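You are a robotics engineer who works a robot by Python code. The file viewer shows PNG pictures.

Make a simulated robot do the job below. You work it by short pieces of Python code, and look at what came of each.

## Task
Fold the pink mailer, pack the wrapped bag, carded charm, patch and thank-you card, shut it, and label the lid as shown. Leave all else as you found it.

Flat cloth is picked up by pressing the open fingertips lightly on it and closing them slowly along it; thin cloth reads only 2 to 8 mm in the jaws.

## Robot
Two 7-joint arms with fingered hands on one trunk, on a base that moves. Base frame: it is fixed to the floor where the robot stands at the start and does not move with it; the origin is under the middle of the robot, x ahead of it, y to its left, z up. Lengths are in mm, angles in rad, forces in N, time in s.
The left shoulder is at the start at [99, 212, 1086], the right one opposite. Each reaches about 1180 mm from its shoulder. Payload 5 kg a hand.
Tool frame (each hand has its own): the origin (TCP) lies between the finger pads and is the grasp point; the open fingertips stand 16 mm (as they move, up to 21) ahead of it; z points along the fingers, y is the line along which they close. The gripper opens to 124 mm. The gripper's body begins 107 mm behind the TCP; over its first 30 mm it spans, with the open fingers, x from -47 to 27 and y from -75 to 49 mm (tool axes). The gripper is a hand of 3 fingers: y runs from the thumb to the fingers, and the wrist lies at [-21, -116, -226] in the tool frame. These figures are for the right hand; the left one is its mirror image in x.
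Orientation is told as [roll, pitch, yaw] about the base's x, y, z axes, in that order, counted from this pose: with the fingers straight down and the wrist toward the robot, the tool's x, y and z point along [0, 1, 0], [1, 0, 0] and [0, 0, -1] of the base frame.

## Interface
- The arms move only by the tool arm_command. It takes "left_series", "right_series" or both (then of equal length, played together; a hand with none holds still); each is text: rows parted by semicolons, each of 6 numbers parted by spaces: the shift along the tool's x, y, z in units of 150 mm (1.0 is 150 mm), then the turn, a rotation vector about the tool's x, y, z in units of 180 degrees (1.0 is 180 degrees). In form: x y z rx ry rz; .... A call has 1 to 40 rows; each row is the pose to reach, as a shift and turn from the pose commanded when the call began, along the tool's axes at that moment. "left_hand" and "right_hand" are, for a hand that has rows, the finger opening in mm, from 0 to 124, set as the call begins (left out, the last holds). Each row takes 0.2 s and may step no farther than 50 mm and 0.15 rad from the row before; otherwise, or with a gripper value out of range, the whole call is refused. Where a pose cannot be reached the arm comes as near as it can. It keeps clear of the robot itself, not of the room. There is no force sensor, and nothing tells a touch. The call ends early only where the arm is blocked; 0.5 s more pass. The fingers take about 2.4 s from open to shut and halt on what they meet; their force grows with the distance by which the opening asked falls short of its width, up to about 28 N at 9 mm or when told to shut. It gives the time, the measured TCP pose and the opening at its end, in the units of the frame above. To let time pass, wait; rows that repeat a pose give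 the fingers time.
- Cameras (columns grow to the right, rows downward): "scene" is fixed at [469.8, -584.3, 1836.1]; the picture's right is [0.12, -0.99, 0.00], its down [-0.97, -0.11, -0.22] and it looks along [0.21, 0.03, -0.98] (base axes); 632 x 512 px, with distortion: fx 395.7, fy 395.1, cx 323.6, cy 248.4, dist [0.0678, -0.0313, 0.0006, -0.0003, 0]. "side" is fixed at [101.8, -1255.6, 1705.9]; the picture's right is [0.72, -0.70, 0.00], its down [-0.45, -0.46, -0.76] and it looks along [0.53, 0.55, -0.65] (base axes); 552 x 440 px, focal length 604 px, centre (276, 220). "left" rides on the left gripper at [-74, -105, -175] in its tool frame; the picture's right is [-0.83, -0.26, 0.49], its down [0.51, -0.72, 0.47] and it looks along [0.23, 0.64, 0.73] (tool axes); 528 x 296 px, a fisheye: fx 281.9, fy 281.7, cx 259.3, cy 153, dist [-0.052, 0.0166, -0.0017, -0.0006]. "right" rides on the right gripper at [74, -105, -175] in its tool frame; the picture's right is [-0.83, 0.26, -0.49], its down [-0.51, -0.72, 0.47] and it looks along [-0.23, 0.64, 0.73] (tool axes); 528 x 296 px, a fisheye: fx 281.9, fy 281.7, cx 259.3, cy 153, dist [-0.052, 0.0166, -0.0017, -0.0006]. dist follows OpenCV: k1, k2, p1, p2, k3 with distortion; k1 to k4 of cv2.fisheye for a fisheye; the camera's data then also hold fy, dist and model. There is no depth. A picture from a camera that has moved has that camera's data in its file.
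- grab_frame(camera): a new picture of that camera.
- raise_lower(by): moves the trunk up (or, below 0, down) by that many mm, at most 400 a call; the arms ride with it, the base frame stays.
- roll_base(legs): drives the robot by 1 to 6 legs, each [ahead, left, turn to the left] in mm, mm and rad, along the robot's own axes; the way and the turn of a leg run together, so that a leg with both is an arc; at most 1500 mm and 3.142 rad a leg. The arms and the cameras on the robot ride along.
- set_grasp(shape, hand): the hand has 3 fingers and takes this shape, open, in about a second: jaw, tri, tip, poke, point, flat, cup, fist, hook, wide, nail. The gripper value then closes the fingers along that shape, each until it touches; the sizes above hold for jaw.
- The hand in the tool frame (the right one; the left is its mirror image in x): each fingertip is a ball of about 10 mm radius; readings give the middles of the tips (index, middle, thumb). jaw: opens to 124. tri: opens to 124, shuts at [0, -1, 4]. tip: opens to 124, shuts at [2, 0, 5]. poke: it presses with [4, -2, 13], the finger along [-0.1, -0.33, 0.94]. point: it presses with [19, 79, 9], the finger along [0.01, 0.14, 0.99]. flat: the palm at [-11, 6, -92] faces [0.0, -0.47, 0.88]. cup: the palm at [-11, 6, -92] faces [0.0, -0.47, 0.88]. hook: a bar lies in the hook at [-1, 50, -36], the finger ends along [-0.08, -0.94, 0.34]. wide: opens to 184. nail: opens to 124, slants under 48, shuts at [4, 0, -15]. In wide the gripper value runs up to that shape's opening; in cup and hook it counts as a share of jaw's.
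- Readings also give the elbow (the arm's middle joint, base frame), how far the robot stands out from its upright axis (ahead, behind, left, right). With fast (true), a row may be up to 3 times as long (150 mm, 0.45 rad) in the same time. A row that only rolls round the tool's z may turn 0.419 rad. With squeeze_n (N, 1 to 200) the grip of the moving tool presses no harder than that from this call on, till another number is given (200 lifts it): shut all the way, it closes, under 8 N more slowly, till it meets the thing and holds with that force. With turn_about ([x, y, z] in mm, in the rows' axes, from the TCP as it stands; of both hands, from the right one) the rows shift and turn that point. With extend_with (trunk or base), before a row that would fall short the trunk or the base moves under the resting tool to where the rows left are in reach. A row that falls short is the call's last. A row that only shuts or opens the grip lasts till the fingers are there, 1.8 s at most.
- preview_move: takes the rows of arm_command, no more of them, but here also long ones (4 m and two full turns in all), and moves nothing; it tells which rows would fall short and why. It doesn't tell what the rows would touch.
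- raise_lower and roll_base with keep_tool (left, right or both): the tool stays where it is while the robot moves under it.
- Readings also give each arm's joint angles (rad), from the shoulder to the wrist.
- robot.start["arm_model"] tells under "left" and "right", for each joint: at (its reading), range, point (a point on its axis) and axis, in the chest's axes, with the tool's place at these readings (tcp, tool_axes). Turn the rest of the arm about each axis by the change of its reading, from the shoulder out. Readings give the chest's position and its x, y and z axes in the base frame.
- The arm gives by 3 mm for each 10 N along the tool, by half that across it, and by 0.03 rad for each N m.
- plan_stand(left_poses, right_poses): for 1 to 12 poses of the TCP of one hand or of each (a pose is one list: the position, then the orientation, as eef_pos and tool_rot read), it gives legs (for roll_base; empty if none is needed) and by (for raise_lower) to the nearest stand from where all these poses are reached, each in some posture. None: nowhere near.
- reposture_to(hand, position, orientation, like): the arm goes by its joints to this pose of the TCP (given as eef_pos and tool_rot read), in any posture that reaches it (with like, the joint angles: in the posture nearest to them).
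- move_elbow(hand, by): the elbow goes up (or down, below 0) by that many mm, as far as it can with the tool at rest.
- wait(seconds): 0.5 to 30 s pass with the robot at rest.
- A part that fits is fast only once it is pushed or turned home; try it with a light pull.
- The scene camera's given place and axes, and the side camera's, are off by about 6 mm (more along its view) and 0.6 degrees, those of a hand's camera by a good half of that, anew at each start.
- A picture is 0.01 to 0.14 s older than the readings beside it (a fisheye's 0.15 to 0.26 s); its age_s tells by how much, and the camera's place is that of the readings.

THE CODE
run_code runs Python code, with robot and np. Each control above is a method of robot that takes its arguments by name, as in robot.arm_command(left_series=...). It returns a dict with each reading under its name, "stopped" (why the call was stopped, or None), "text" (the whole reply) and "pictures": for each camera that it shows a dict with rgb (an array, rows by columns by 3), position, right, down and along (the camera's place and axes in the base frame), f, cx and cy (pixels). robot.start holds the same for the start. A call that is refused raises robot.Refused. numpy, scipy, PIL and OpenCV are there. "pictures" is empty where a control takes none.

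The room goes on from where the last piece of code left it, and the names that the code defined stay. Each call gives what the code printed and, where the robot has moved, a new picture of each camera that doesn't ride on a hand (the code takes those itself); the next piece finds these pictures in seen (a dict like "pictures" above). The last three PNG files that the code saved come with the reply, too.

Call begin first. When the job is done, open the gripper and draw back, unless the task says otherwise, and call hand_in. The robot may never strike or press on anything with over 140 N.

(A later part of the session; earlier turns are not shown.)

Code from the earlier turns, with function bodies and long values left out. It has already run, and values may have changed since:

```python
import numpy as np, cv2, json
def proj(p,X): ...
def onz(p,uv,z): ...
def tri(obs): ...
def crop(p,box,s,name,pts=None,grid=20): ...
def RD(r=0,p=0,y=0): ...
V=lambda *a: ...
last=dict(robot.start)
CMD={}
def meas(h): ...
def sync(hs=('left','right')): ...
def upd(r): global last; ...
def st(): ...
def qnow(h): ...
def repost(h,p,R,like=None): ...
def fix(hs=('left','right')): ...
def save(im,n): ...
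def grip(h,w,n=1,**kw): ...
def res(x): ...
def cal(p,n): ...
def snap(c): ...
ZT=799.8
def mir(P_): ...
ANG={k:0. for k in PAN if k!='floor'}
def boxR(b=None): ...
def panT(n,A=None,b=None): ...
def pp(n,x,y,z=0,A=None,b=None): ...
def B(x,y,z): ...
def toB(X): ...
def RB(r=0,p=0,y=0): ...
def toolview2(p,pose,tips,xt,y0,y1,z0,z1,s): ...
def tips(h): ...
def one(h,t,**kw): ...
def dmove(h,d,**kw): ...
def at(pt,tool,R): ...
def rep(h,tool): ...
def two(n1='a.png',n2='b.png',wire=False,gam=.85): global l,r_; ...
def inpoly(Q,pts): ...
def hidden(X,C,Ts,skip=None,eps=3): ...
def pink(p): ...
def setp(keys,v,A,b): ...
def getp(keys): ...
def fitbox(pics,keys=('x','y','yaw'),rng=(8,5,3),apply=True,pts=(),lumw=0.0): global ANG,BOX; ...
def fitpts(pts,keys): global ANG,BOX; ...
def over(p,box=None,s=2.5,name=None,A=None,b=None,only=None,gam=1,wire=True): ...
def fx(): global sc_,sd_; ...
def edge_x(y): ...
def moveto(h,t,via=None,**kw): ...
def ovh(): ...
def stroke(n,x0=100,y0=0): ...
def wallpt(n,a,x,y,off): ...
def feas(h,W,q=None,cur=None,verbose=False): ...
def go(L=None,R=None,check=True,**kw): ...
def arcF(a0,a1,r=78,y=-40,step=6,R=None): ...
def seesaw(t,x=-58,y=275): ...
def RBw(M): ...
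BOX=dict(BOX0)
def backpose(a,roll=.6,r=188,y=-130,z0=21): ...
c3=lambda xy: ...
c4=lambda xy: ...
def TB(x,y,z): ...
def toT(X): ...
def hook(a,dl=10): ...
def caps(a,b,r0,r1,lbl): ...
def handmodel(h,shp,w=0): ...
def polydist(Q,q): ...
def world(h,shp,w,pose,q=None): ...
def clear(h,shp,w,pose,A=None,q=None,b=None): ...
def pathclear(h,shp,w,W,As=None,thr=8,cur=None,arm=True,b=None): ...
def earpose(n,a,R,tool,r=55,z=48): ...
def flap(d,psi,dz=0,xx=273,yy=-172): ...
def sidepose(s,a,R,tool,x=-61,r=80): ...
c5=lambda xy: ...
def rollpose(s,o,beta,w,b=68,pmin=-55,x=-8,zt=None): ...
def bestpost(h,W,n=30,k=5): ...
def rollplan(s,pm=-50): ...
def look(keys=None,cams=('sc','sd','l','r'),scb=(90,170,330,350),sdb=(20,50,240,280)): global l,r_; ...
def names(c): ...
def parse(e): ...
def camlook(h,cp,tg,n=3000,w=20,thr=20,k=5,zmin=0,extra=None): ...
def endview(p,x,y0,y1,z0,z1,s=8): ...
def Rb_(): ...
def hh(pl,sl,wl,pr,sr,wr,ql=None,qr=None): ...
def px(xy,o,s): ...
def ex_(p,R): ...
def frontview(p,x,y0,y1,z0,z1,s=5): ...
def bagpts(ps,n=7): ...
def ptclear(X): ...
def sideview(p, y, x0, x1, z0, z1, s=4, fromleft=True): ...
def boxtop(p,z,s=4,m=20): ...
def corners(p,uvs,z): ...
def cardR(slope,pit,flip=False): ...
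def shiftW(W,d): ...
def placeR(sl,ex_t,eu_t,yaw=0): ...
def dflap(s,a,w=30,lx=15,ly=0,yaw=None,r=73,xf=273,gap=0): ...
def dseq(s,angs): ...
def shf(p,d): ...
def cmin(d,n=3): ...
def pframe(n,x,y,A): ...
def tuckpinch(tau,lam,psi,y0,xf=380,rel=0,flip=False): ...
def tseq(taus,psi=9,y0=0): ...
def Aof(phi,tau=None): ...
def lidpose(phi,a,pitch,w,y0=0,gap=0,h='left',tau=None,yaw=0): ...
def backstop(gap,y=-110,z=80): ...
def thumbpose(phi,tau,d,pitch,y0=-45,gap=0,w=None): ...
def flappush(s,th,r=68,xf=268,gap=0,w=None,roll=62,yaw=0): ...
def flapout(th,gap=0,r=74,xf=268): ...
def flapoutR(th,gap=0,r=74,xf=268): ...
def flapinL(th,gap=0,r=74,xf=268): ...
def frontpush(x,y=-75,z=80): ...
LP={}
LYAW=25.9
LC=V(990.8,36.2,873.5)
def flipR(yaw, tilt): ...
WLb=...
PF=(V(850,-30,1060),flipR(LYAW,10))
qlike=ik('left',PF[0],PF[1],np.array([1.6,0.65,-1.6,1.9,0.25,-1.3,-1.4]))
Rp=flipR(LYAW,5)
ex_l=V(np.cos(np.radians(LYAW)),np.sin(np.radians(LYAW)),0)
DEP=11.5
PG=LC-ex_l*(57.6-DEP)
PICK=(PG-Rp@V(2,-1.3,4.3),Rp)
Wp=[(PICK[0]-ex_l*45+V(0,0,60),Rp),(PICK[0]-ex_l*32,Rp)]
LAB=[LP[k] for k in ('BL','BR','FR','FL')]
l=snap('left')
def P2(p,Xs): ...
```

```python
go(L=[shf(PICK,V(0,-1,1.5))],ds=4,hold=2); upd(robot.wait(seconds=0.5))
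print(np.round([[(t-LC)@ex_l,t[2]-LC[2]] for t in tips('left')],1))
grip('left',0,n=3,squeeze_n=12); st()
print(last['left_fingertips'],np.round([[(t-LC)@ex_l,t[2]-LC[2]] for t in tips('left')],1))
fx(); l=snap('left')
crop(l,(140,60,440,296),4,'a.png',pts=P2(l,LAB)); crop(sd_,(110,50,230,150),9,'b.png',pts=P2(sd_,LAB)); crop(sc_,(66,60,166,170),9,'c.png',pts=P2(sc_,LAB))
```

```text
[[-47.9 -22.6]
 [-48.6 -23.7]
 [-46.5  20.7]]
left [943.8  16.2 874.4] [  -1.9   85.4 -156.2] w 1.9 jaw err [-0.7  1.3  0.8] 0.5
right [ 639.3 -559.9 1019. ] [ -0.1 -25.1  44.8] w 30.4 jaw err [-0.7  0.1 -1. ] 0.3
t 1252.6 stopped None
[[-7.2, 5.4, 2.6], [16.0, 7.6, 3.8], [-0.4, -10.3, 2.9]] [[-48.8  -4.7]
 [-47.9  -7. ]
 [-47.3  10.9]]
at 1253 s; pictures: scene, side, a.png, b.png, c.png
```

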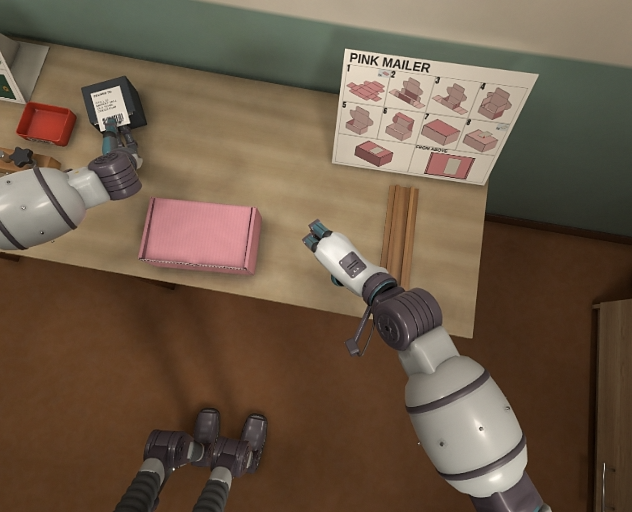

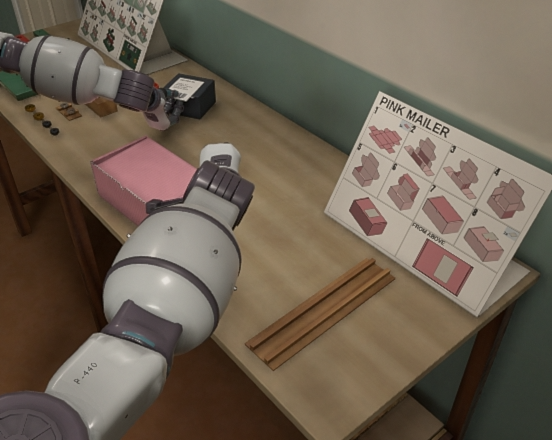

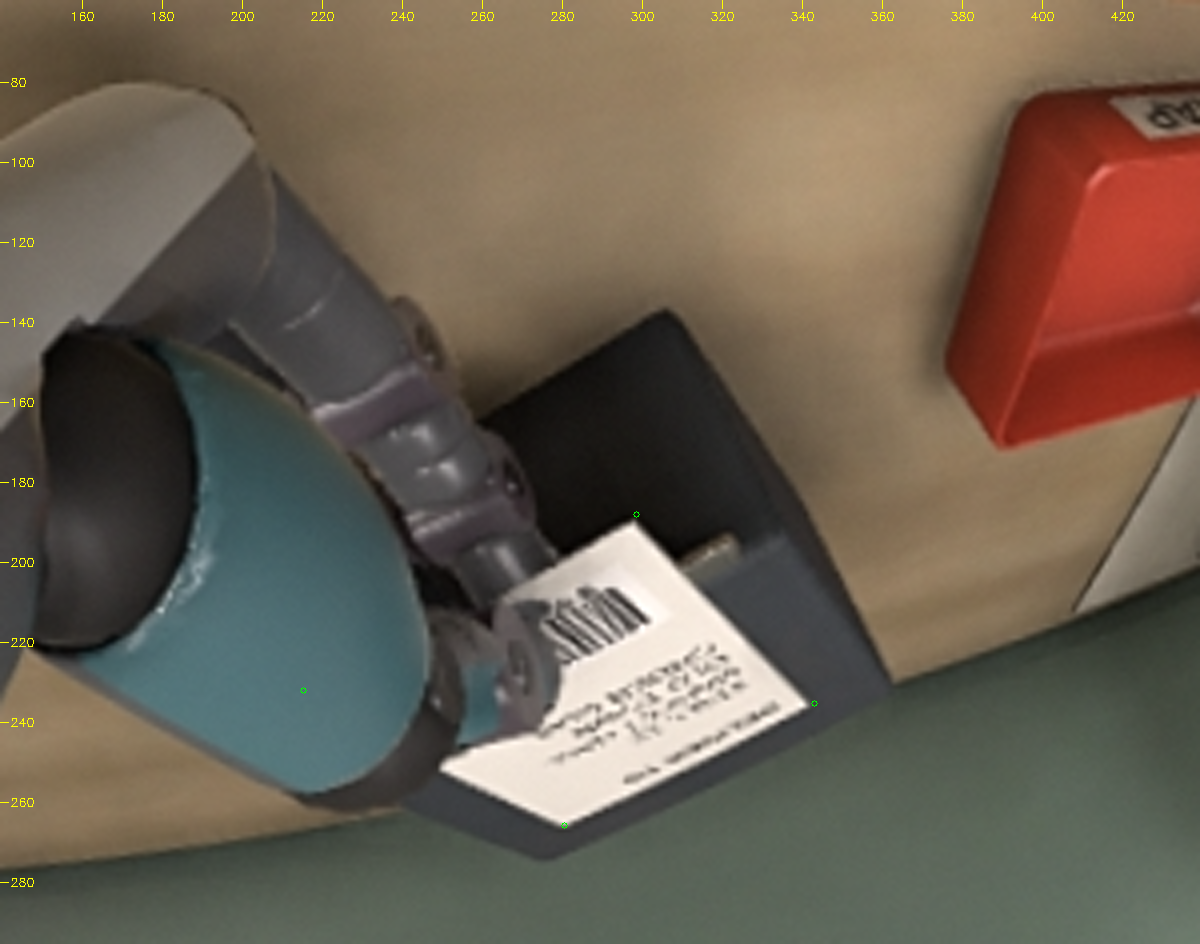

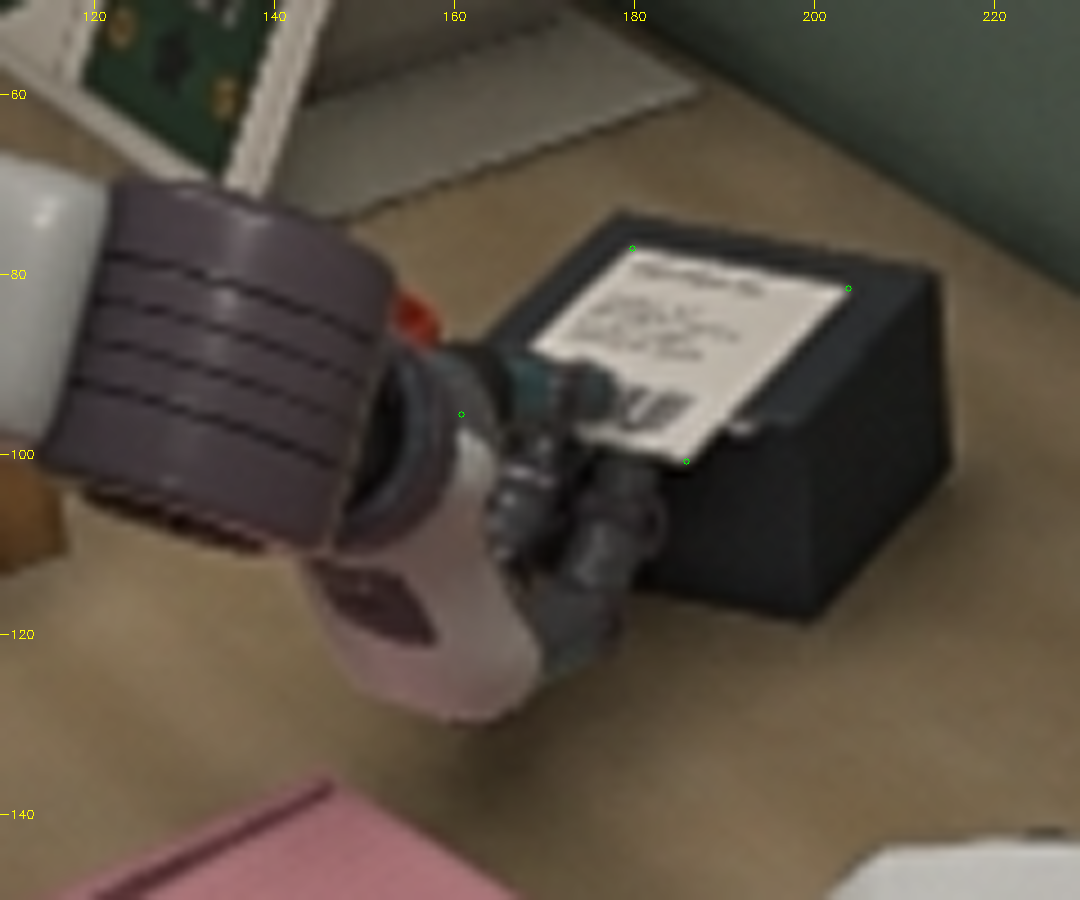

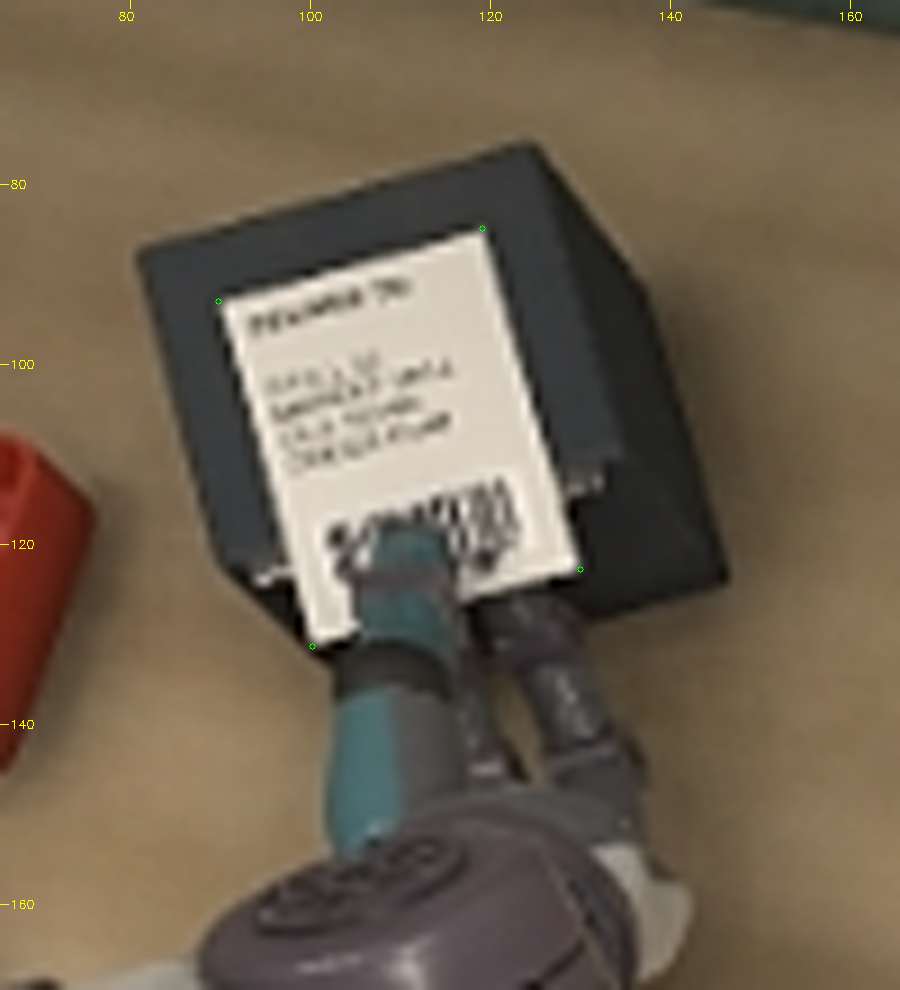

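```python
grip('left',12,n=1)
c=CMD['left']; go(L=[shf(c,ex_l*3+V(0,0,-0.5))],ds=2,hold=2)
grip('left',0,n=2,squeeze_n=14)
print(last['left_fingertips'],np.round([[(t-LC)@ex_l,t[2]-LC[2]] for t in tips('left')],1))
G0=meas('left'); G0=(G0[0].copy(),G0[1].copy())
c=CMD['left']; go(L=[shf(c,V(0,0,8)-ex_l*2)],ds=1.5,hold=3); st()
print(last['left_fingertips'],np.round([[(t-LC)@ex_l,t[2]-LC[2]] for t in tips('left')],1))
fx(); l=snap('left')
crop(l,(140,60,440,296),4,'a.png',pts=P2(l,LAB)); crop(sd_,(110,50,230,150),9,'b.png',pts=P2(sd_,LAB)); crop(sc_,(66,60,166,170),9,'c.png',pts=P2(sc_,LAB))
```

```text
[[-8.6, 5.0, 4.0], [15.2, 6.7, 2.7], [-0.2, -11.4, 2.8]] [[-44.5  -5.8]
 [-46.   -7.4]
 [-44.5  10.6]]
left [943.7  16.1 879.8] [  -2.1   85.4 -156.4] w 0.7 jaw err [-1.7  0.7 -1.3] 0.5
right [ 639.5 -559.9 1019.1] [ -0.1 -25.1  44.8] w 30.4 jaw err [-0.5  0.1 -0.9] 0.3
t 1258.4 stopped None
[[-7.4, 5.8, 3.1], [16.0, 5.6, 4.1], [-0.2, -10.6, 3.9]] [[-48.5   0.3]
 [-47.6   0.3]
 [-46.4  16.6]]
at 1258 s; pictures: scene, side, a.png, b.png, c.png
```

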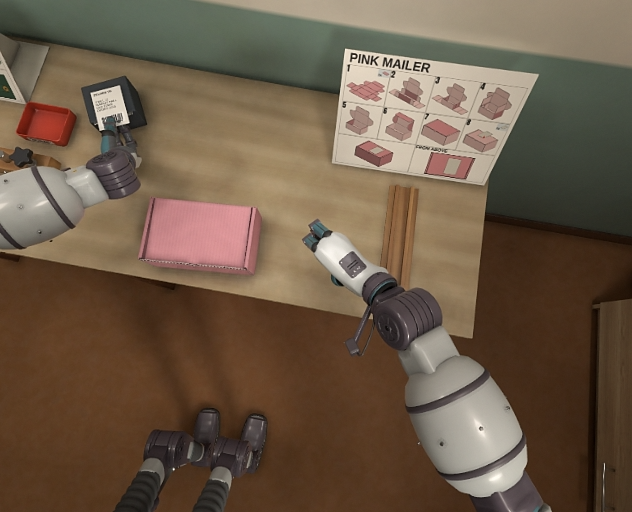

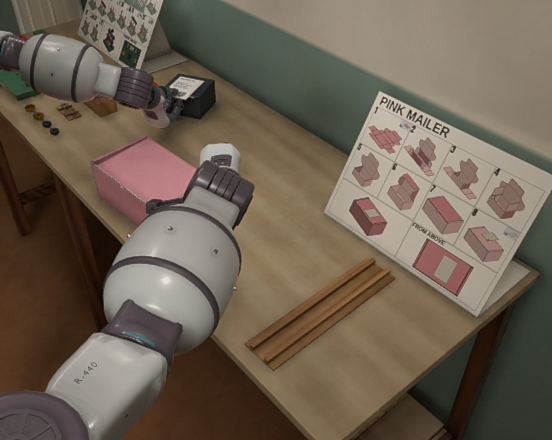

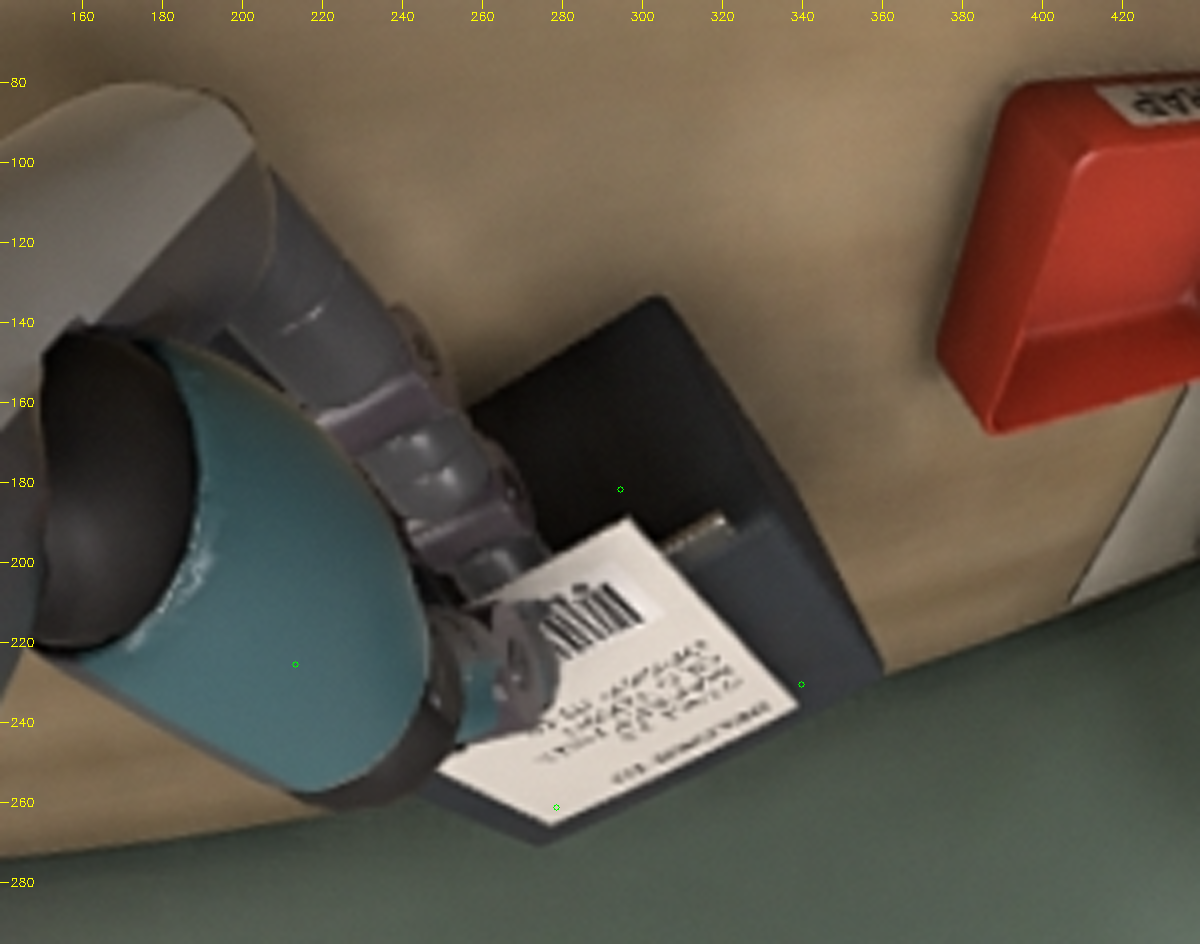

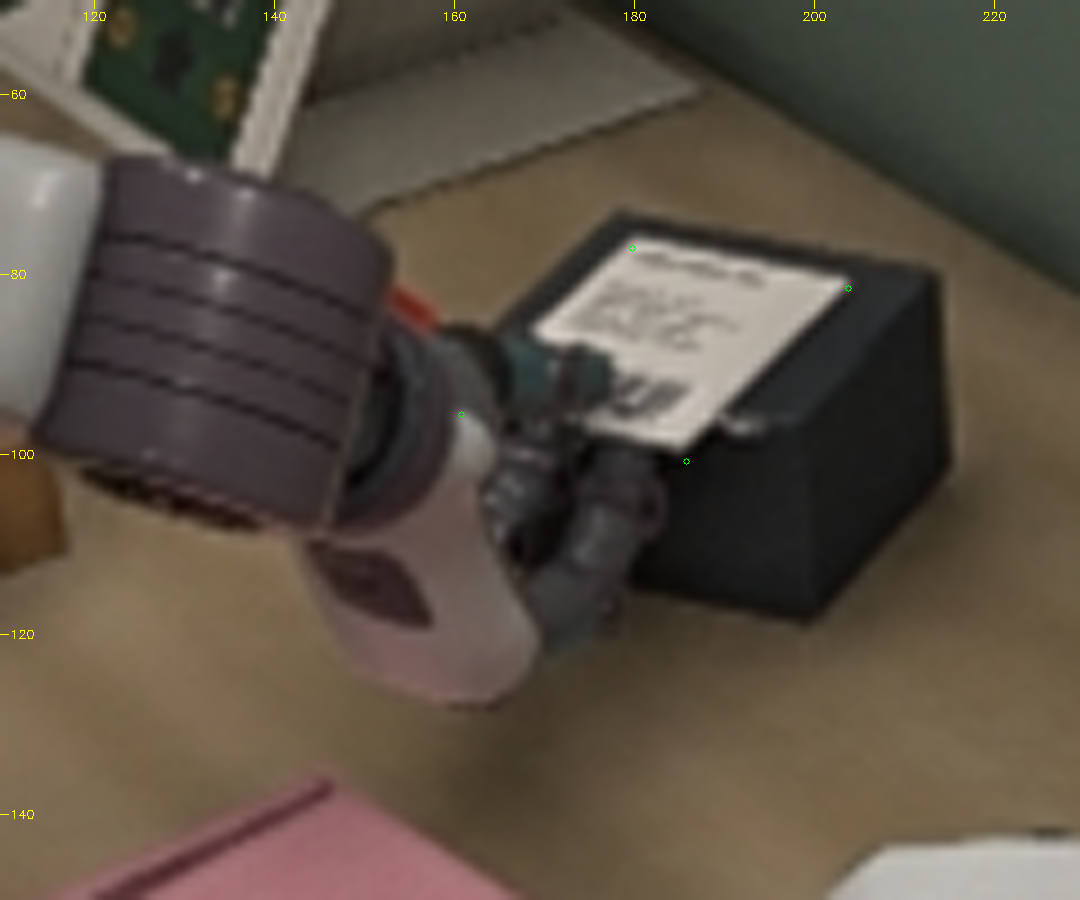

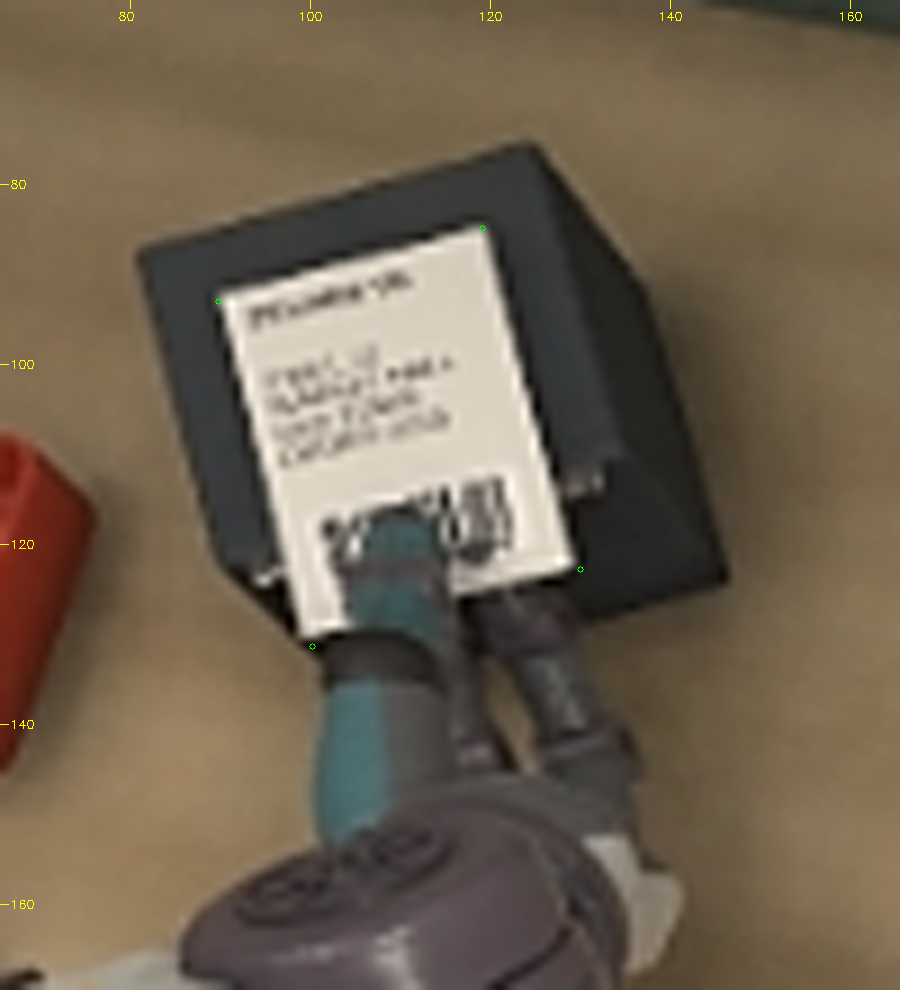

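```python
c=CMD['left']
go(L=[shf(c,V(0,0,30)-ex_l*8)],ds=5)
HOV=(B(-48,-20,175),flipR(1,14))
Wc=[shf(c,V(0,0,105)-ex_l*40),(V(790,-140,1000),flipR(13,9)),HOV]
pathclear('left','jaw',0,Wc,thr=20); print(hh(HOV,'jaw',0,CMD['right'],'jaw',30))
go(L=Wc,R=[(V(660,-640,960),RD(0,-35,65))]*3,ds=16,da=0.05,hold=2); upd(robot.wait(seconds=0.7)); st(); print(last['left_fingertips'])
fx(); l=snap('left'); r_=snap('right')
# label corners in the tool frame as gripped
LT=[G0[1].T@(X-G0[0]) for X in LAB]; print(np.round(LT,1))
m=meas('left'); LW=[m[0]+m[1]@t for t in LT]
crop(l,(140,60,440,296),4,'a.png',pts=P2(l,LW)); crop(sd_,(70,70,230,230),6.5,'b.png',pts=P2(sd_,LW)); crop(sc_,(130,170,280,300),8,'c.png',pts=P2(sc_,LW))
```

```text
left clear: 
(np.float64(232.28452326909834), 'middletip', 'indextip')
left [ 628.5 -275.5  973. ] [  -1.    76.1 -179.9] w 0.2 jaw err [-2.4  1.5 -1.8] 0.3
right [ 659.5 -637.8  958.3] [  0.1 -35.1  64.7] w 30.4 jaw err [-0.5  2.2 -1.7] 0.2
t 1268.2 stopped None
[[-7.4, 5.8, 3.1], [16.0, 5.6, 4.1], [1.6, -9.3, 3.5]]
[[-35.5  -9.8 105.5]
 [ 41.6 -10.  105.4]
 [ 41.2   1.2  -8.8]
 [-35.2  -0.4 -10.1]]
at 1268 s; pictures: scene, side, a.png, b.png, c.png
```

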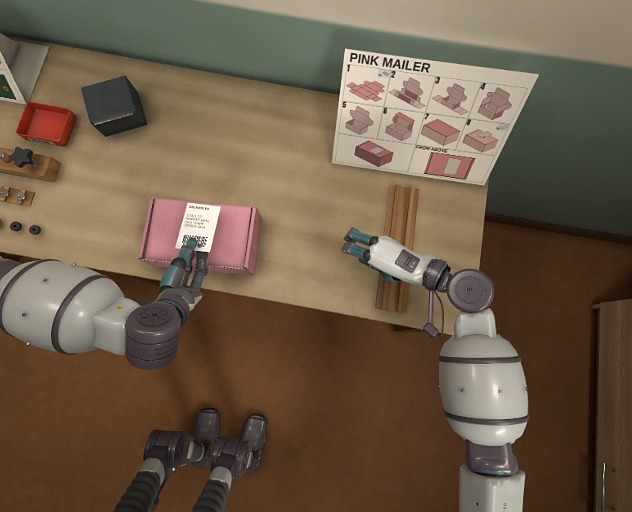

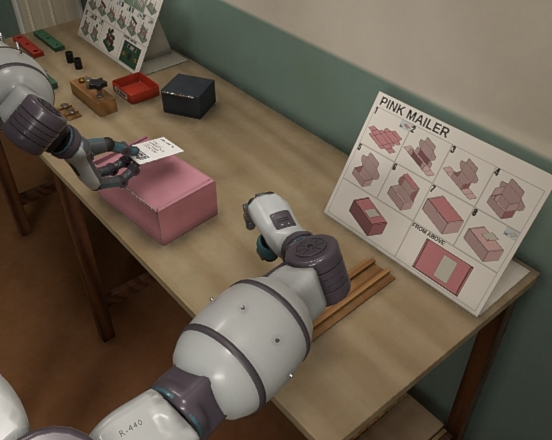

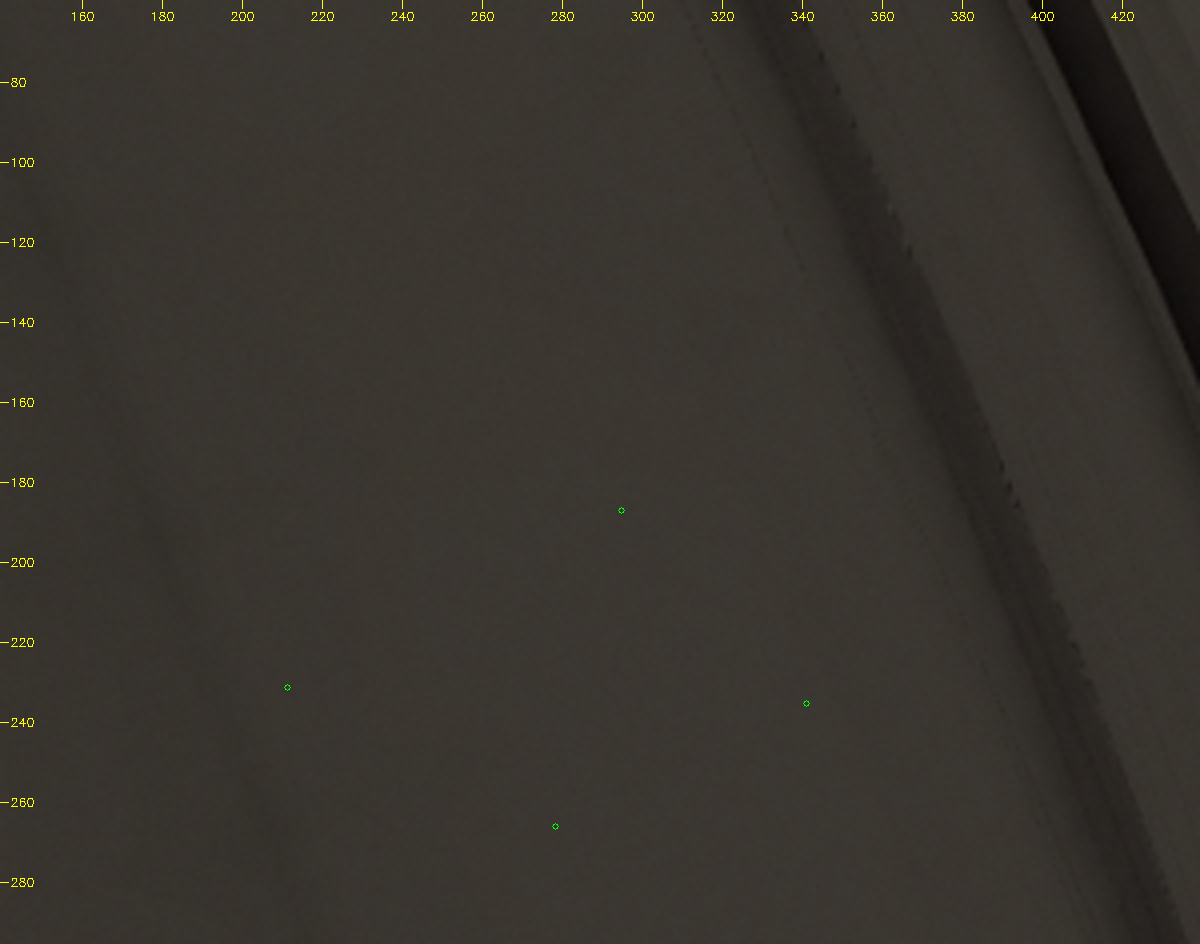

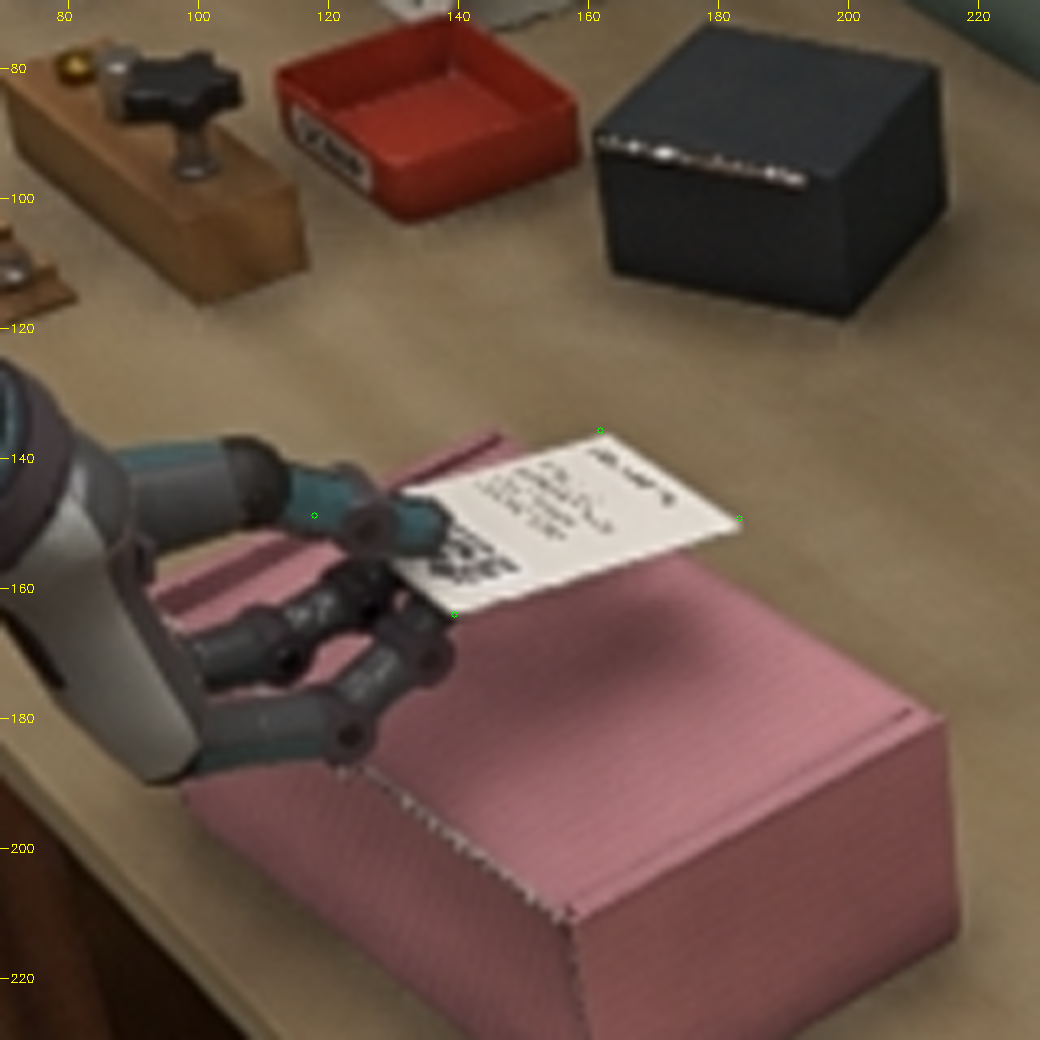

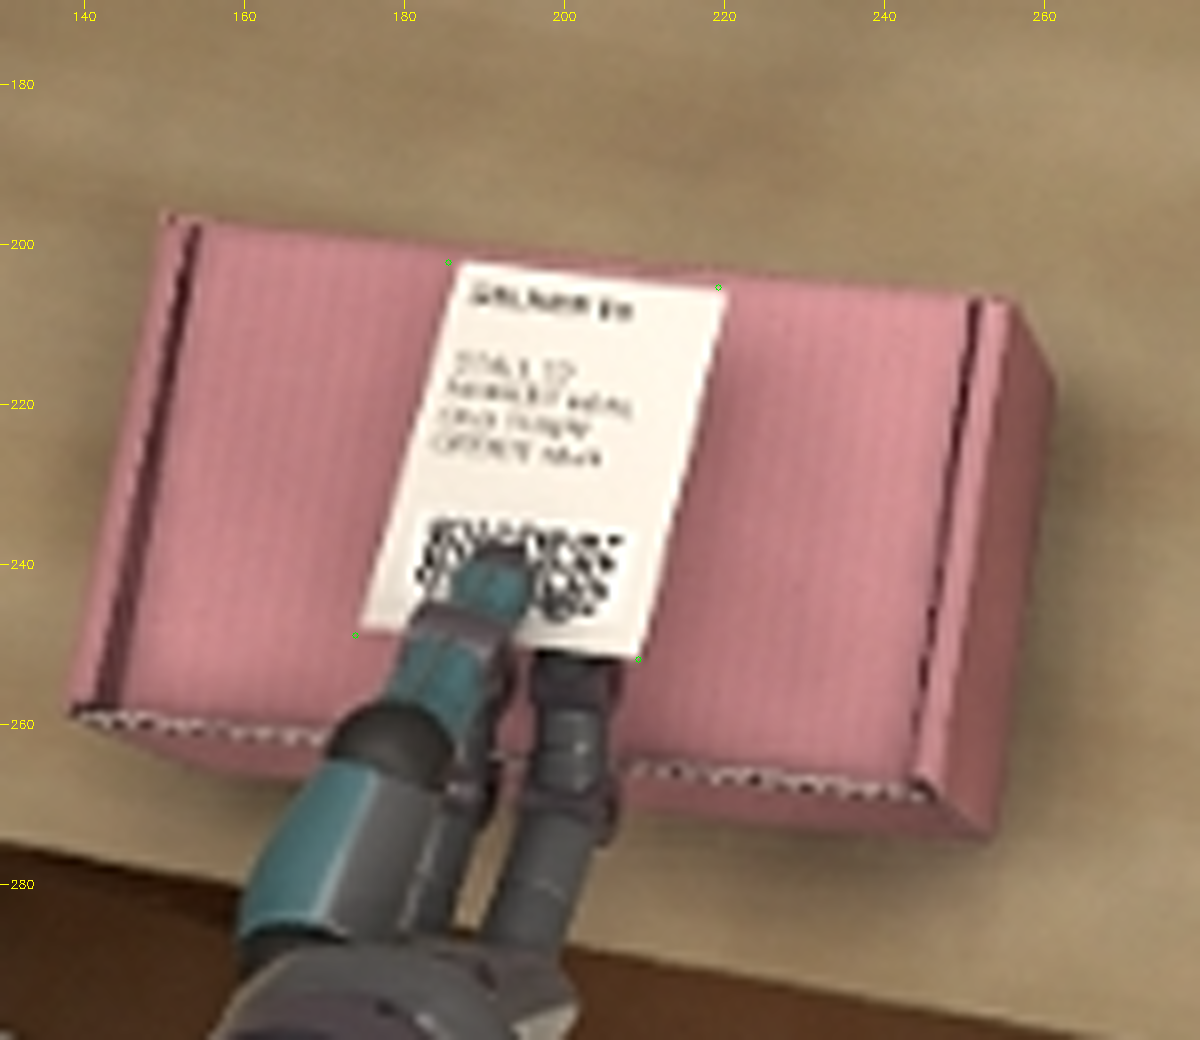

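```python
print(np.round(qnow('left'),2),last['left_elbow'])
upd(robot.move_elbow(hand='left',by=170)); sync(['left']); upd(robot.wait(seconds=0.7)); sync(['left'])
print(np.round(qnow('left'),2),last['left_elbow']); st()
fx(); l=snap('left'); r_=snap('right')
m=meas('left'); LW=[m[0]+m[1]@t for t in LT]
crop(l,(0,0,528,296),2.2,'a.png',pts=P2(l,LW)); crop(r_,(0,0,528,296),2.2,'b.png',pts=P2(r_,LW))
```

```text
[ 1.6  0.5 -1.6  2.2  0.5 -1.7 -1.4] [496.3, 138.7, 1137.5]
[ 2.   0.4 -2.   2.2  0.7 -1.5 -1.1] [528.6, 100.3, 1299.7]
left [ 628.2 -275.8  972.6] [  -0.9   76.  -179.9] w 0.2 jaw err [0. 0. 0.] 0.0
right [ 659.5 -637.8  958.4] [  0.1 -35.1  64.7] w 30.4 jaw err [-0.5  2.2 -1.6] 0.2
t 1270.7 stopped None
at 1271 s; pictures: scene, side, a.png, b.png
```

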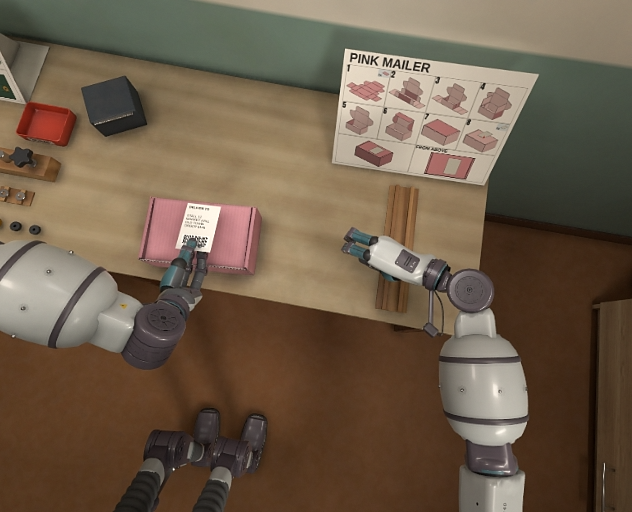

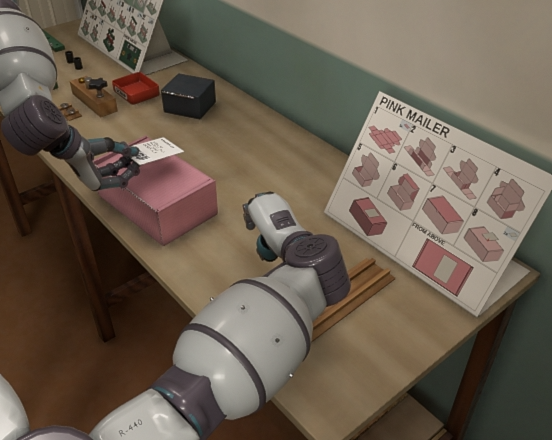

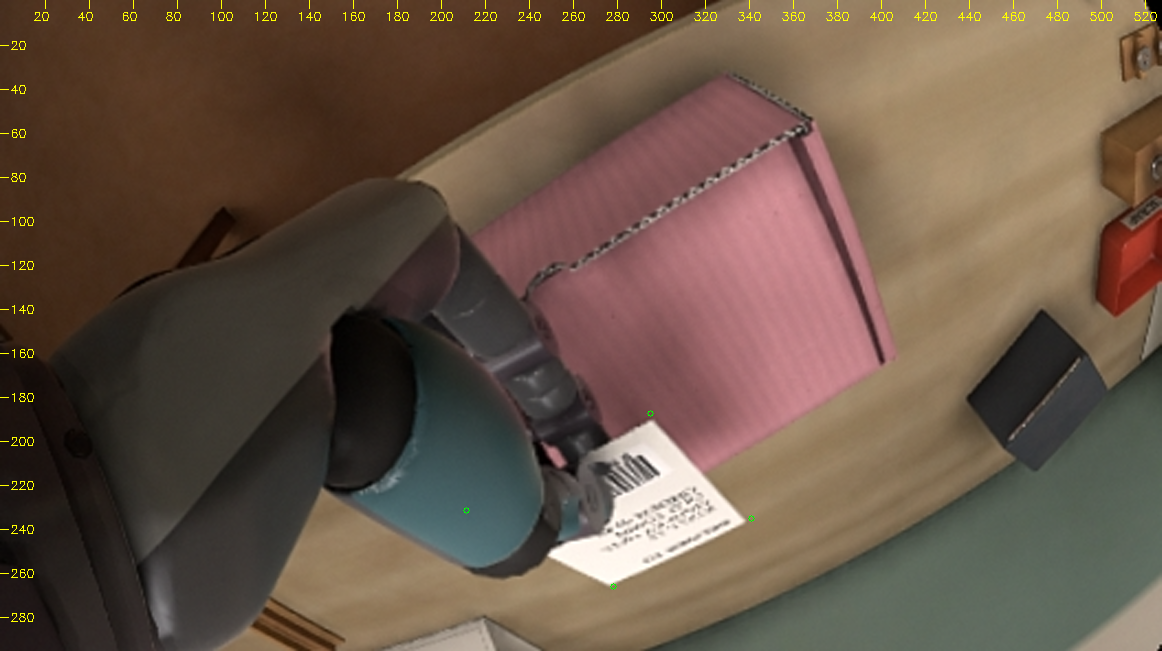

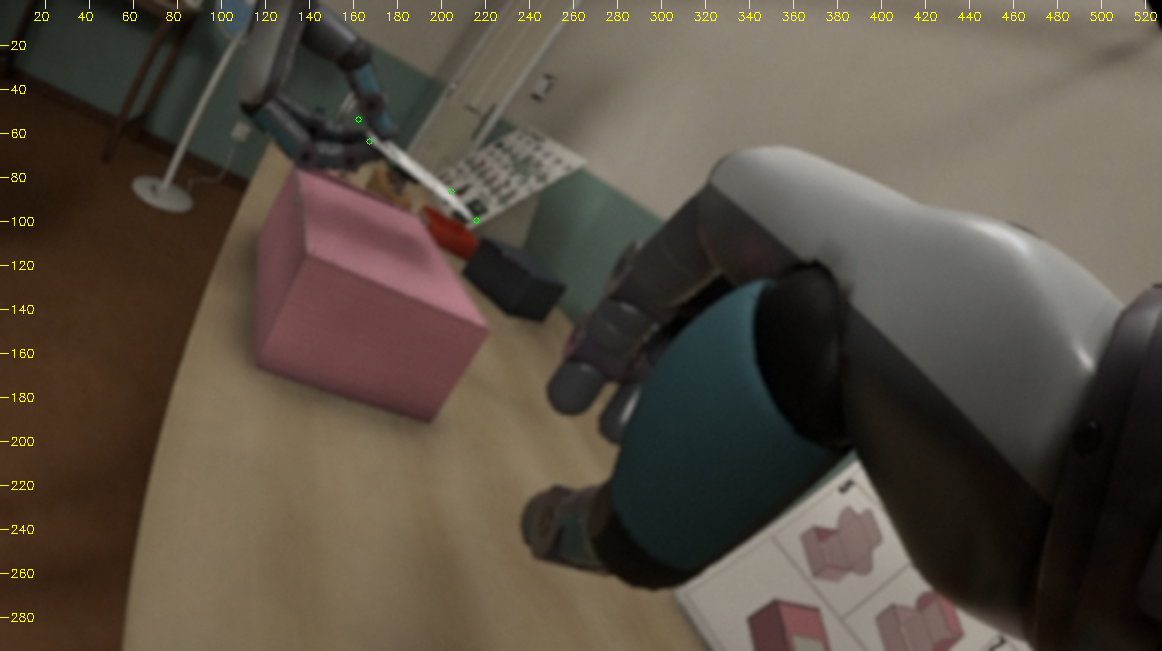

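```python
so=(130,170);do=(70,70)
Lq={'BL':((461,262),(607,433)),'BR':((727,291),(744,531)),'FR':((640,660),(453,614))}
Lw={k:tri([(sc_,px(a,so,8)),(sd_,px(b,do,6.5))]) for k,(a,b) in Lq.items()}
for k,v in Lw.items(): print(k,np.round(v[0],1),v[1],np.round(m[1].T@(v[0]-m[0]),1))
Bq={'BL':((165,209),(498,428)),'BR':((1012,296),(945,715)),'FR':((940,795),(578,922))}
for k,(a,b) in Bq.items():
    X,e=tri([(sc_,px(a,so,8)),(sd_,px(b,do,6.5))]); print('box',k,np.round(X,1),e)
cs=[np.ravel(onz(sc_,px(a,so,8),ZT+99)) for a in ((165,209),(1012,296),(940,795),(68,712))]
print(np.round(cs,1),np.round(np.mean(cs,0),1), np.degrees(np.arctan2((cs[0]-cs[1]+cs[3]-cs[2])[1],(cs[0]-cs[1]+cs[3]-cs[2])[0]))-90)
BOX['c'][:2]=(678.6,-258.5);ANG['F']=89.5
fitbox([sc_,sd_],['x','y','yaw'],apply=False); fitbox([sc_,sd_,l],['x','y','yaw'],apply=False)
save(boxtop(sc_,98),'a.png')
```

```text
BL [ 732.8 -241.4  957.7] [0.1, 0.1] [-32.5 -10.8 105.7]
BR [ 734.6 -316.   952.4] [0.1, 0.1] [ 42.2  -6.  107.4]
FR [ 620.1 -317.2  974.4] [0.3, 0.3] [41.3  0.2 -9.1]
box BL [ 758.2 -124.7  894.7] [0.1, 0.1]
box BR [ 759.8 -386.4  899.7] [0.3, 0.3]
box FR [ 604.6 -388.7  898. ] [1.0, 1.0]
[[ 757.  -126.7  898.8]
 [ 759.8 -386.1  898.8]
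 [ 603.6 -388.4  898.8]
 [ 599.6 -131.3  898.8]] [ 680.  -258.1  898.8] 0.7545463030943154
fit {'x': 679.3, 'y': -257.8, 'yaw': 0.8} n 494 med 0.54
fit {'x': 679.4, 'y': -255.0, 'yaw': 0.7} n 643 med 0.51
at 1271 s; pictures: a.png
```

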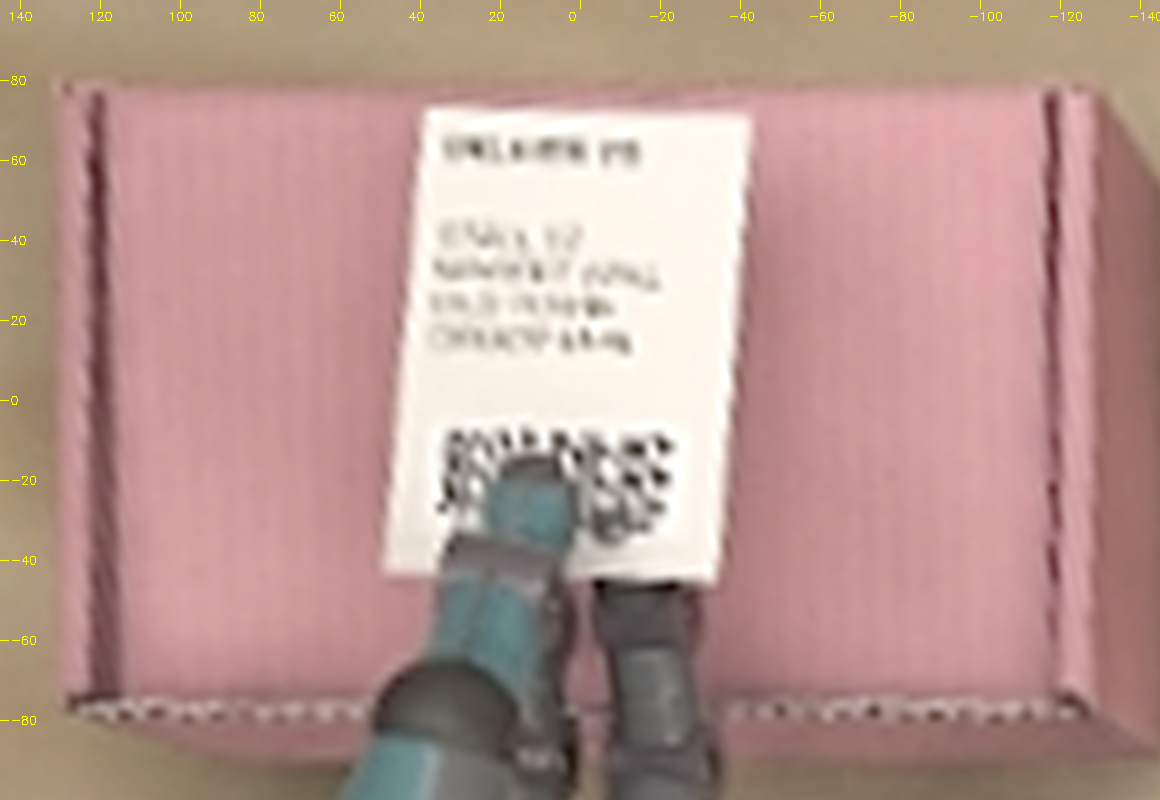

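```python
st()
print(LT)
print(BOX, ANG)
```

```text
left [ 628.2 -275.8  972.6] [  -0.9   76.  -179.9] w 0.2 jaw err [0. 0. 0.] 0.0
right [ 659.5 -637.8  958.4] [  0.1 -35.1  64.7] w 30.4 jaw err [-0.5  2.2 -1.6] 0.2
t 1270.7 stopped None
[array([-35.5,  -9.8, 105.5]), array([ 41.6, -10. , 105.4]), array([41.2,  1.2, -8.8]), array([-35.2,  -0.4, -10.1])]
{'c': array([ 678.6, -258.5,  801. ]), 'yaw': np.float64(1.0036492104146886), 'rx': 0, 'ry': 0} {'F': 89.5, 'B': np.float64(89.56830442014625), 'lid': 92.8, 'tuck': 88, 'eFL': 90, 'eBL': 90, 'dL': 93.2, 'oL': 90, 'rL': 82, 'iL': 98, 'eFR': 90, 'eBR': 90, 'dR': 93.5, 'oR': 90, 'rR': 80, 'iR': 100}
at 1271 s; pictures: none, as the robot has not moved
```

```python
fx(); l=snap('left'); r_=snap('right')
a=crop(sc_,(130,150,330,320),5,None); b=crop(sd_,(50,70,270,290),4,None)
h_=min(a.shape[0],b.shape[0]); save(np.hstack([a[:h_],b[:h_]]),'a.png')
crop(l,(0,0,528,296),2.4,'b.png')
crop(sc_,(280,60,520,220),5,'c.png')
```

```text
at 1271 s; pictures: a.png, b.png, c.png
```

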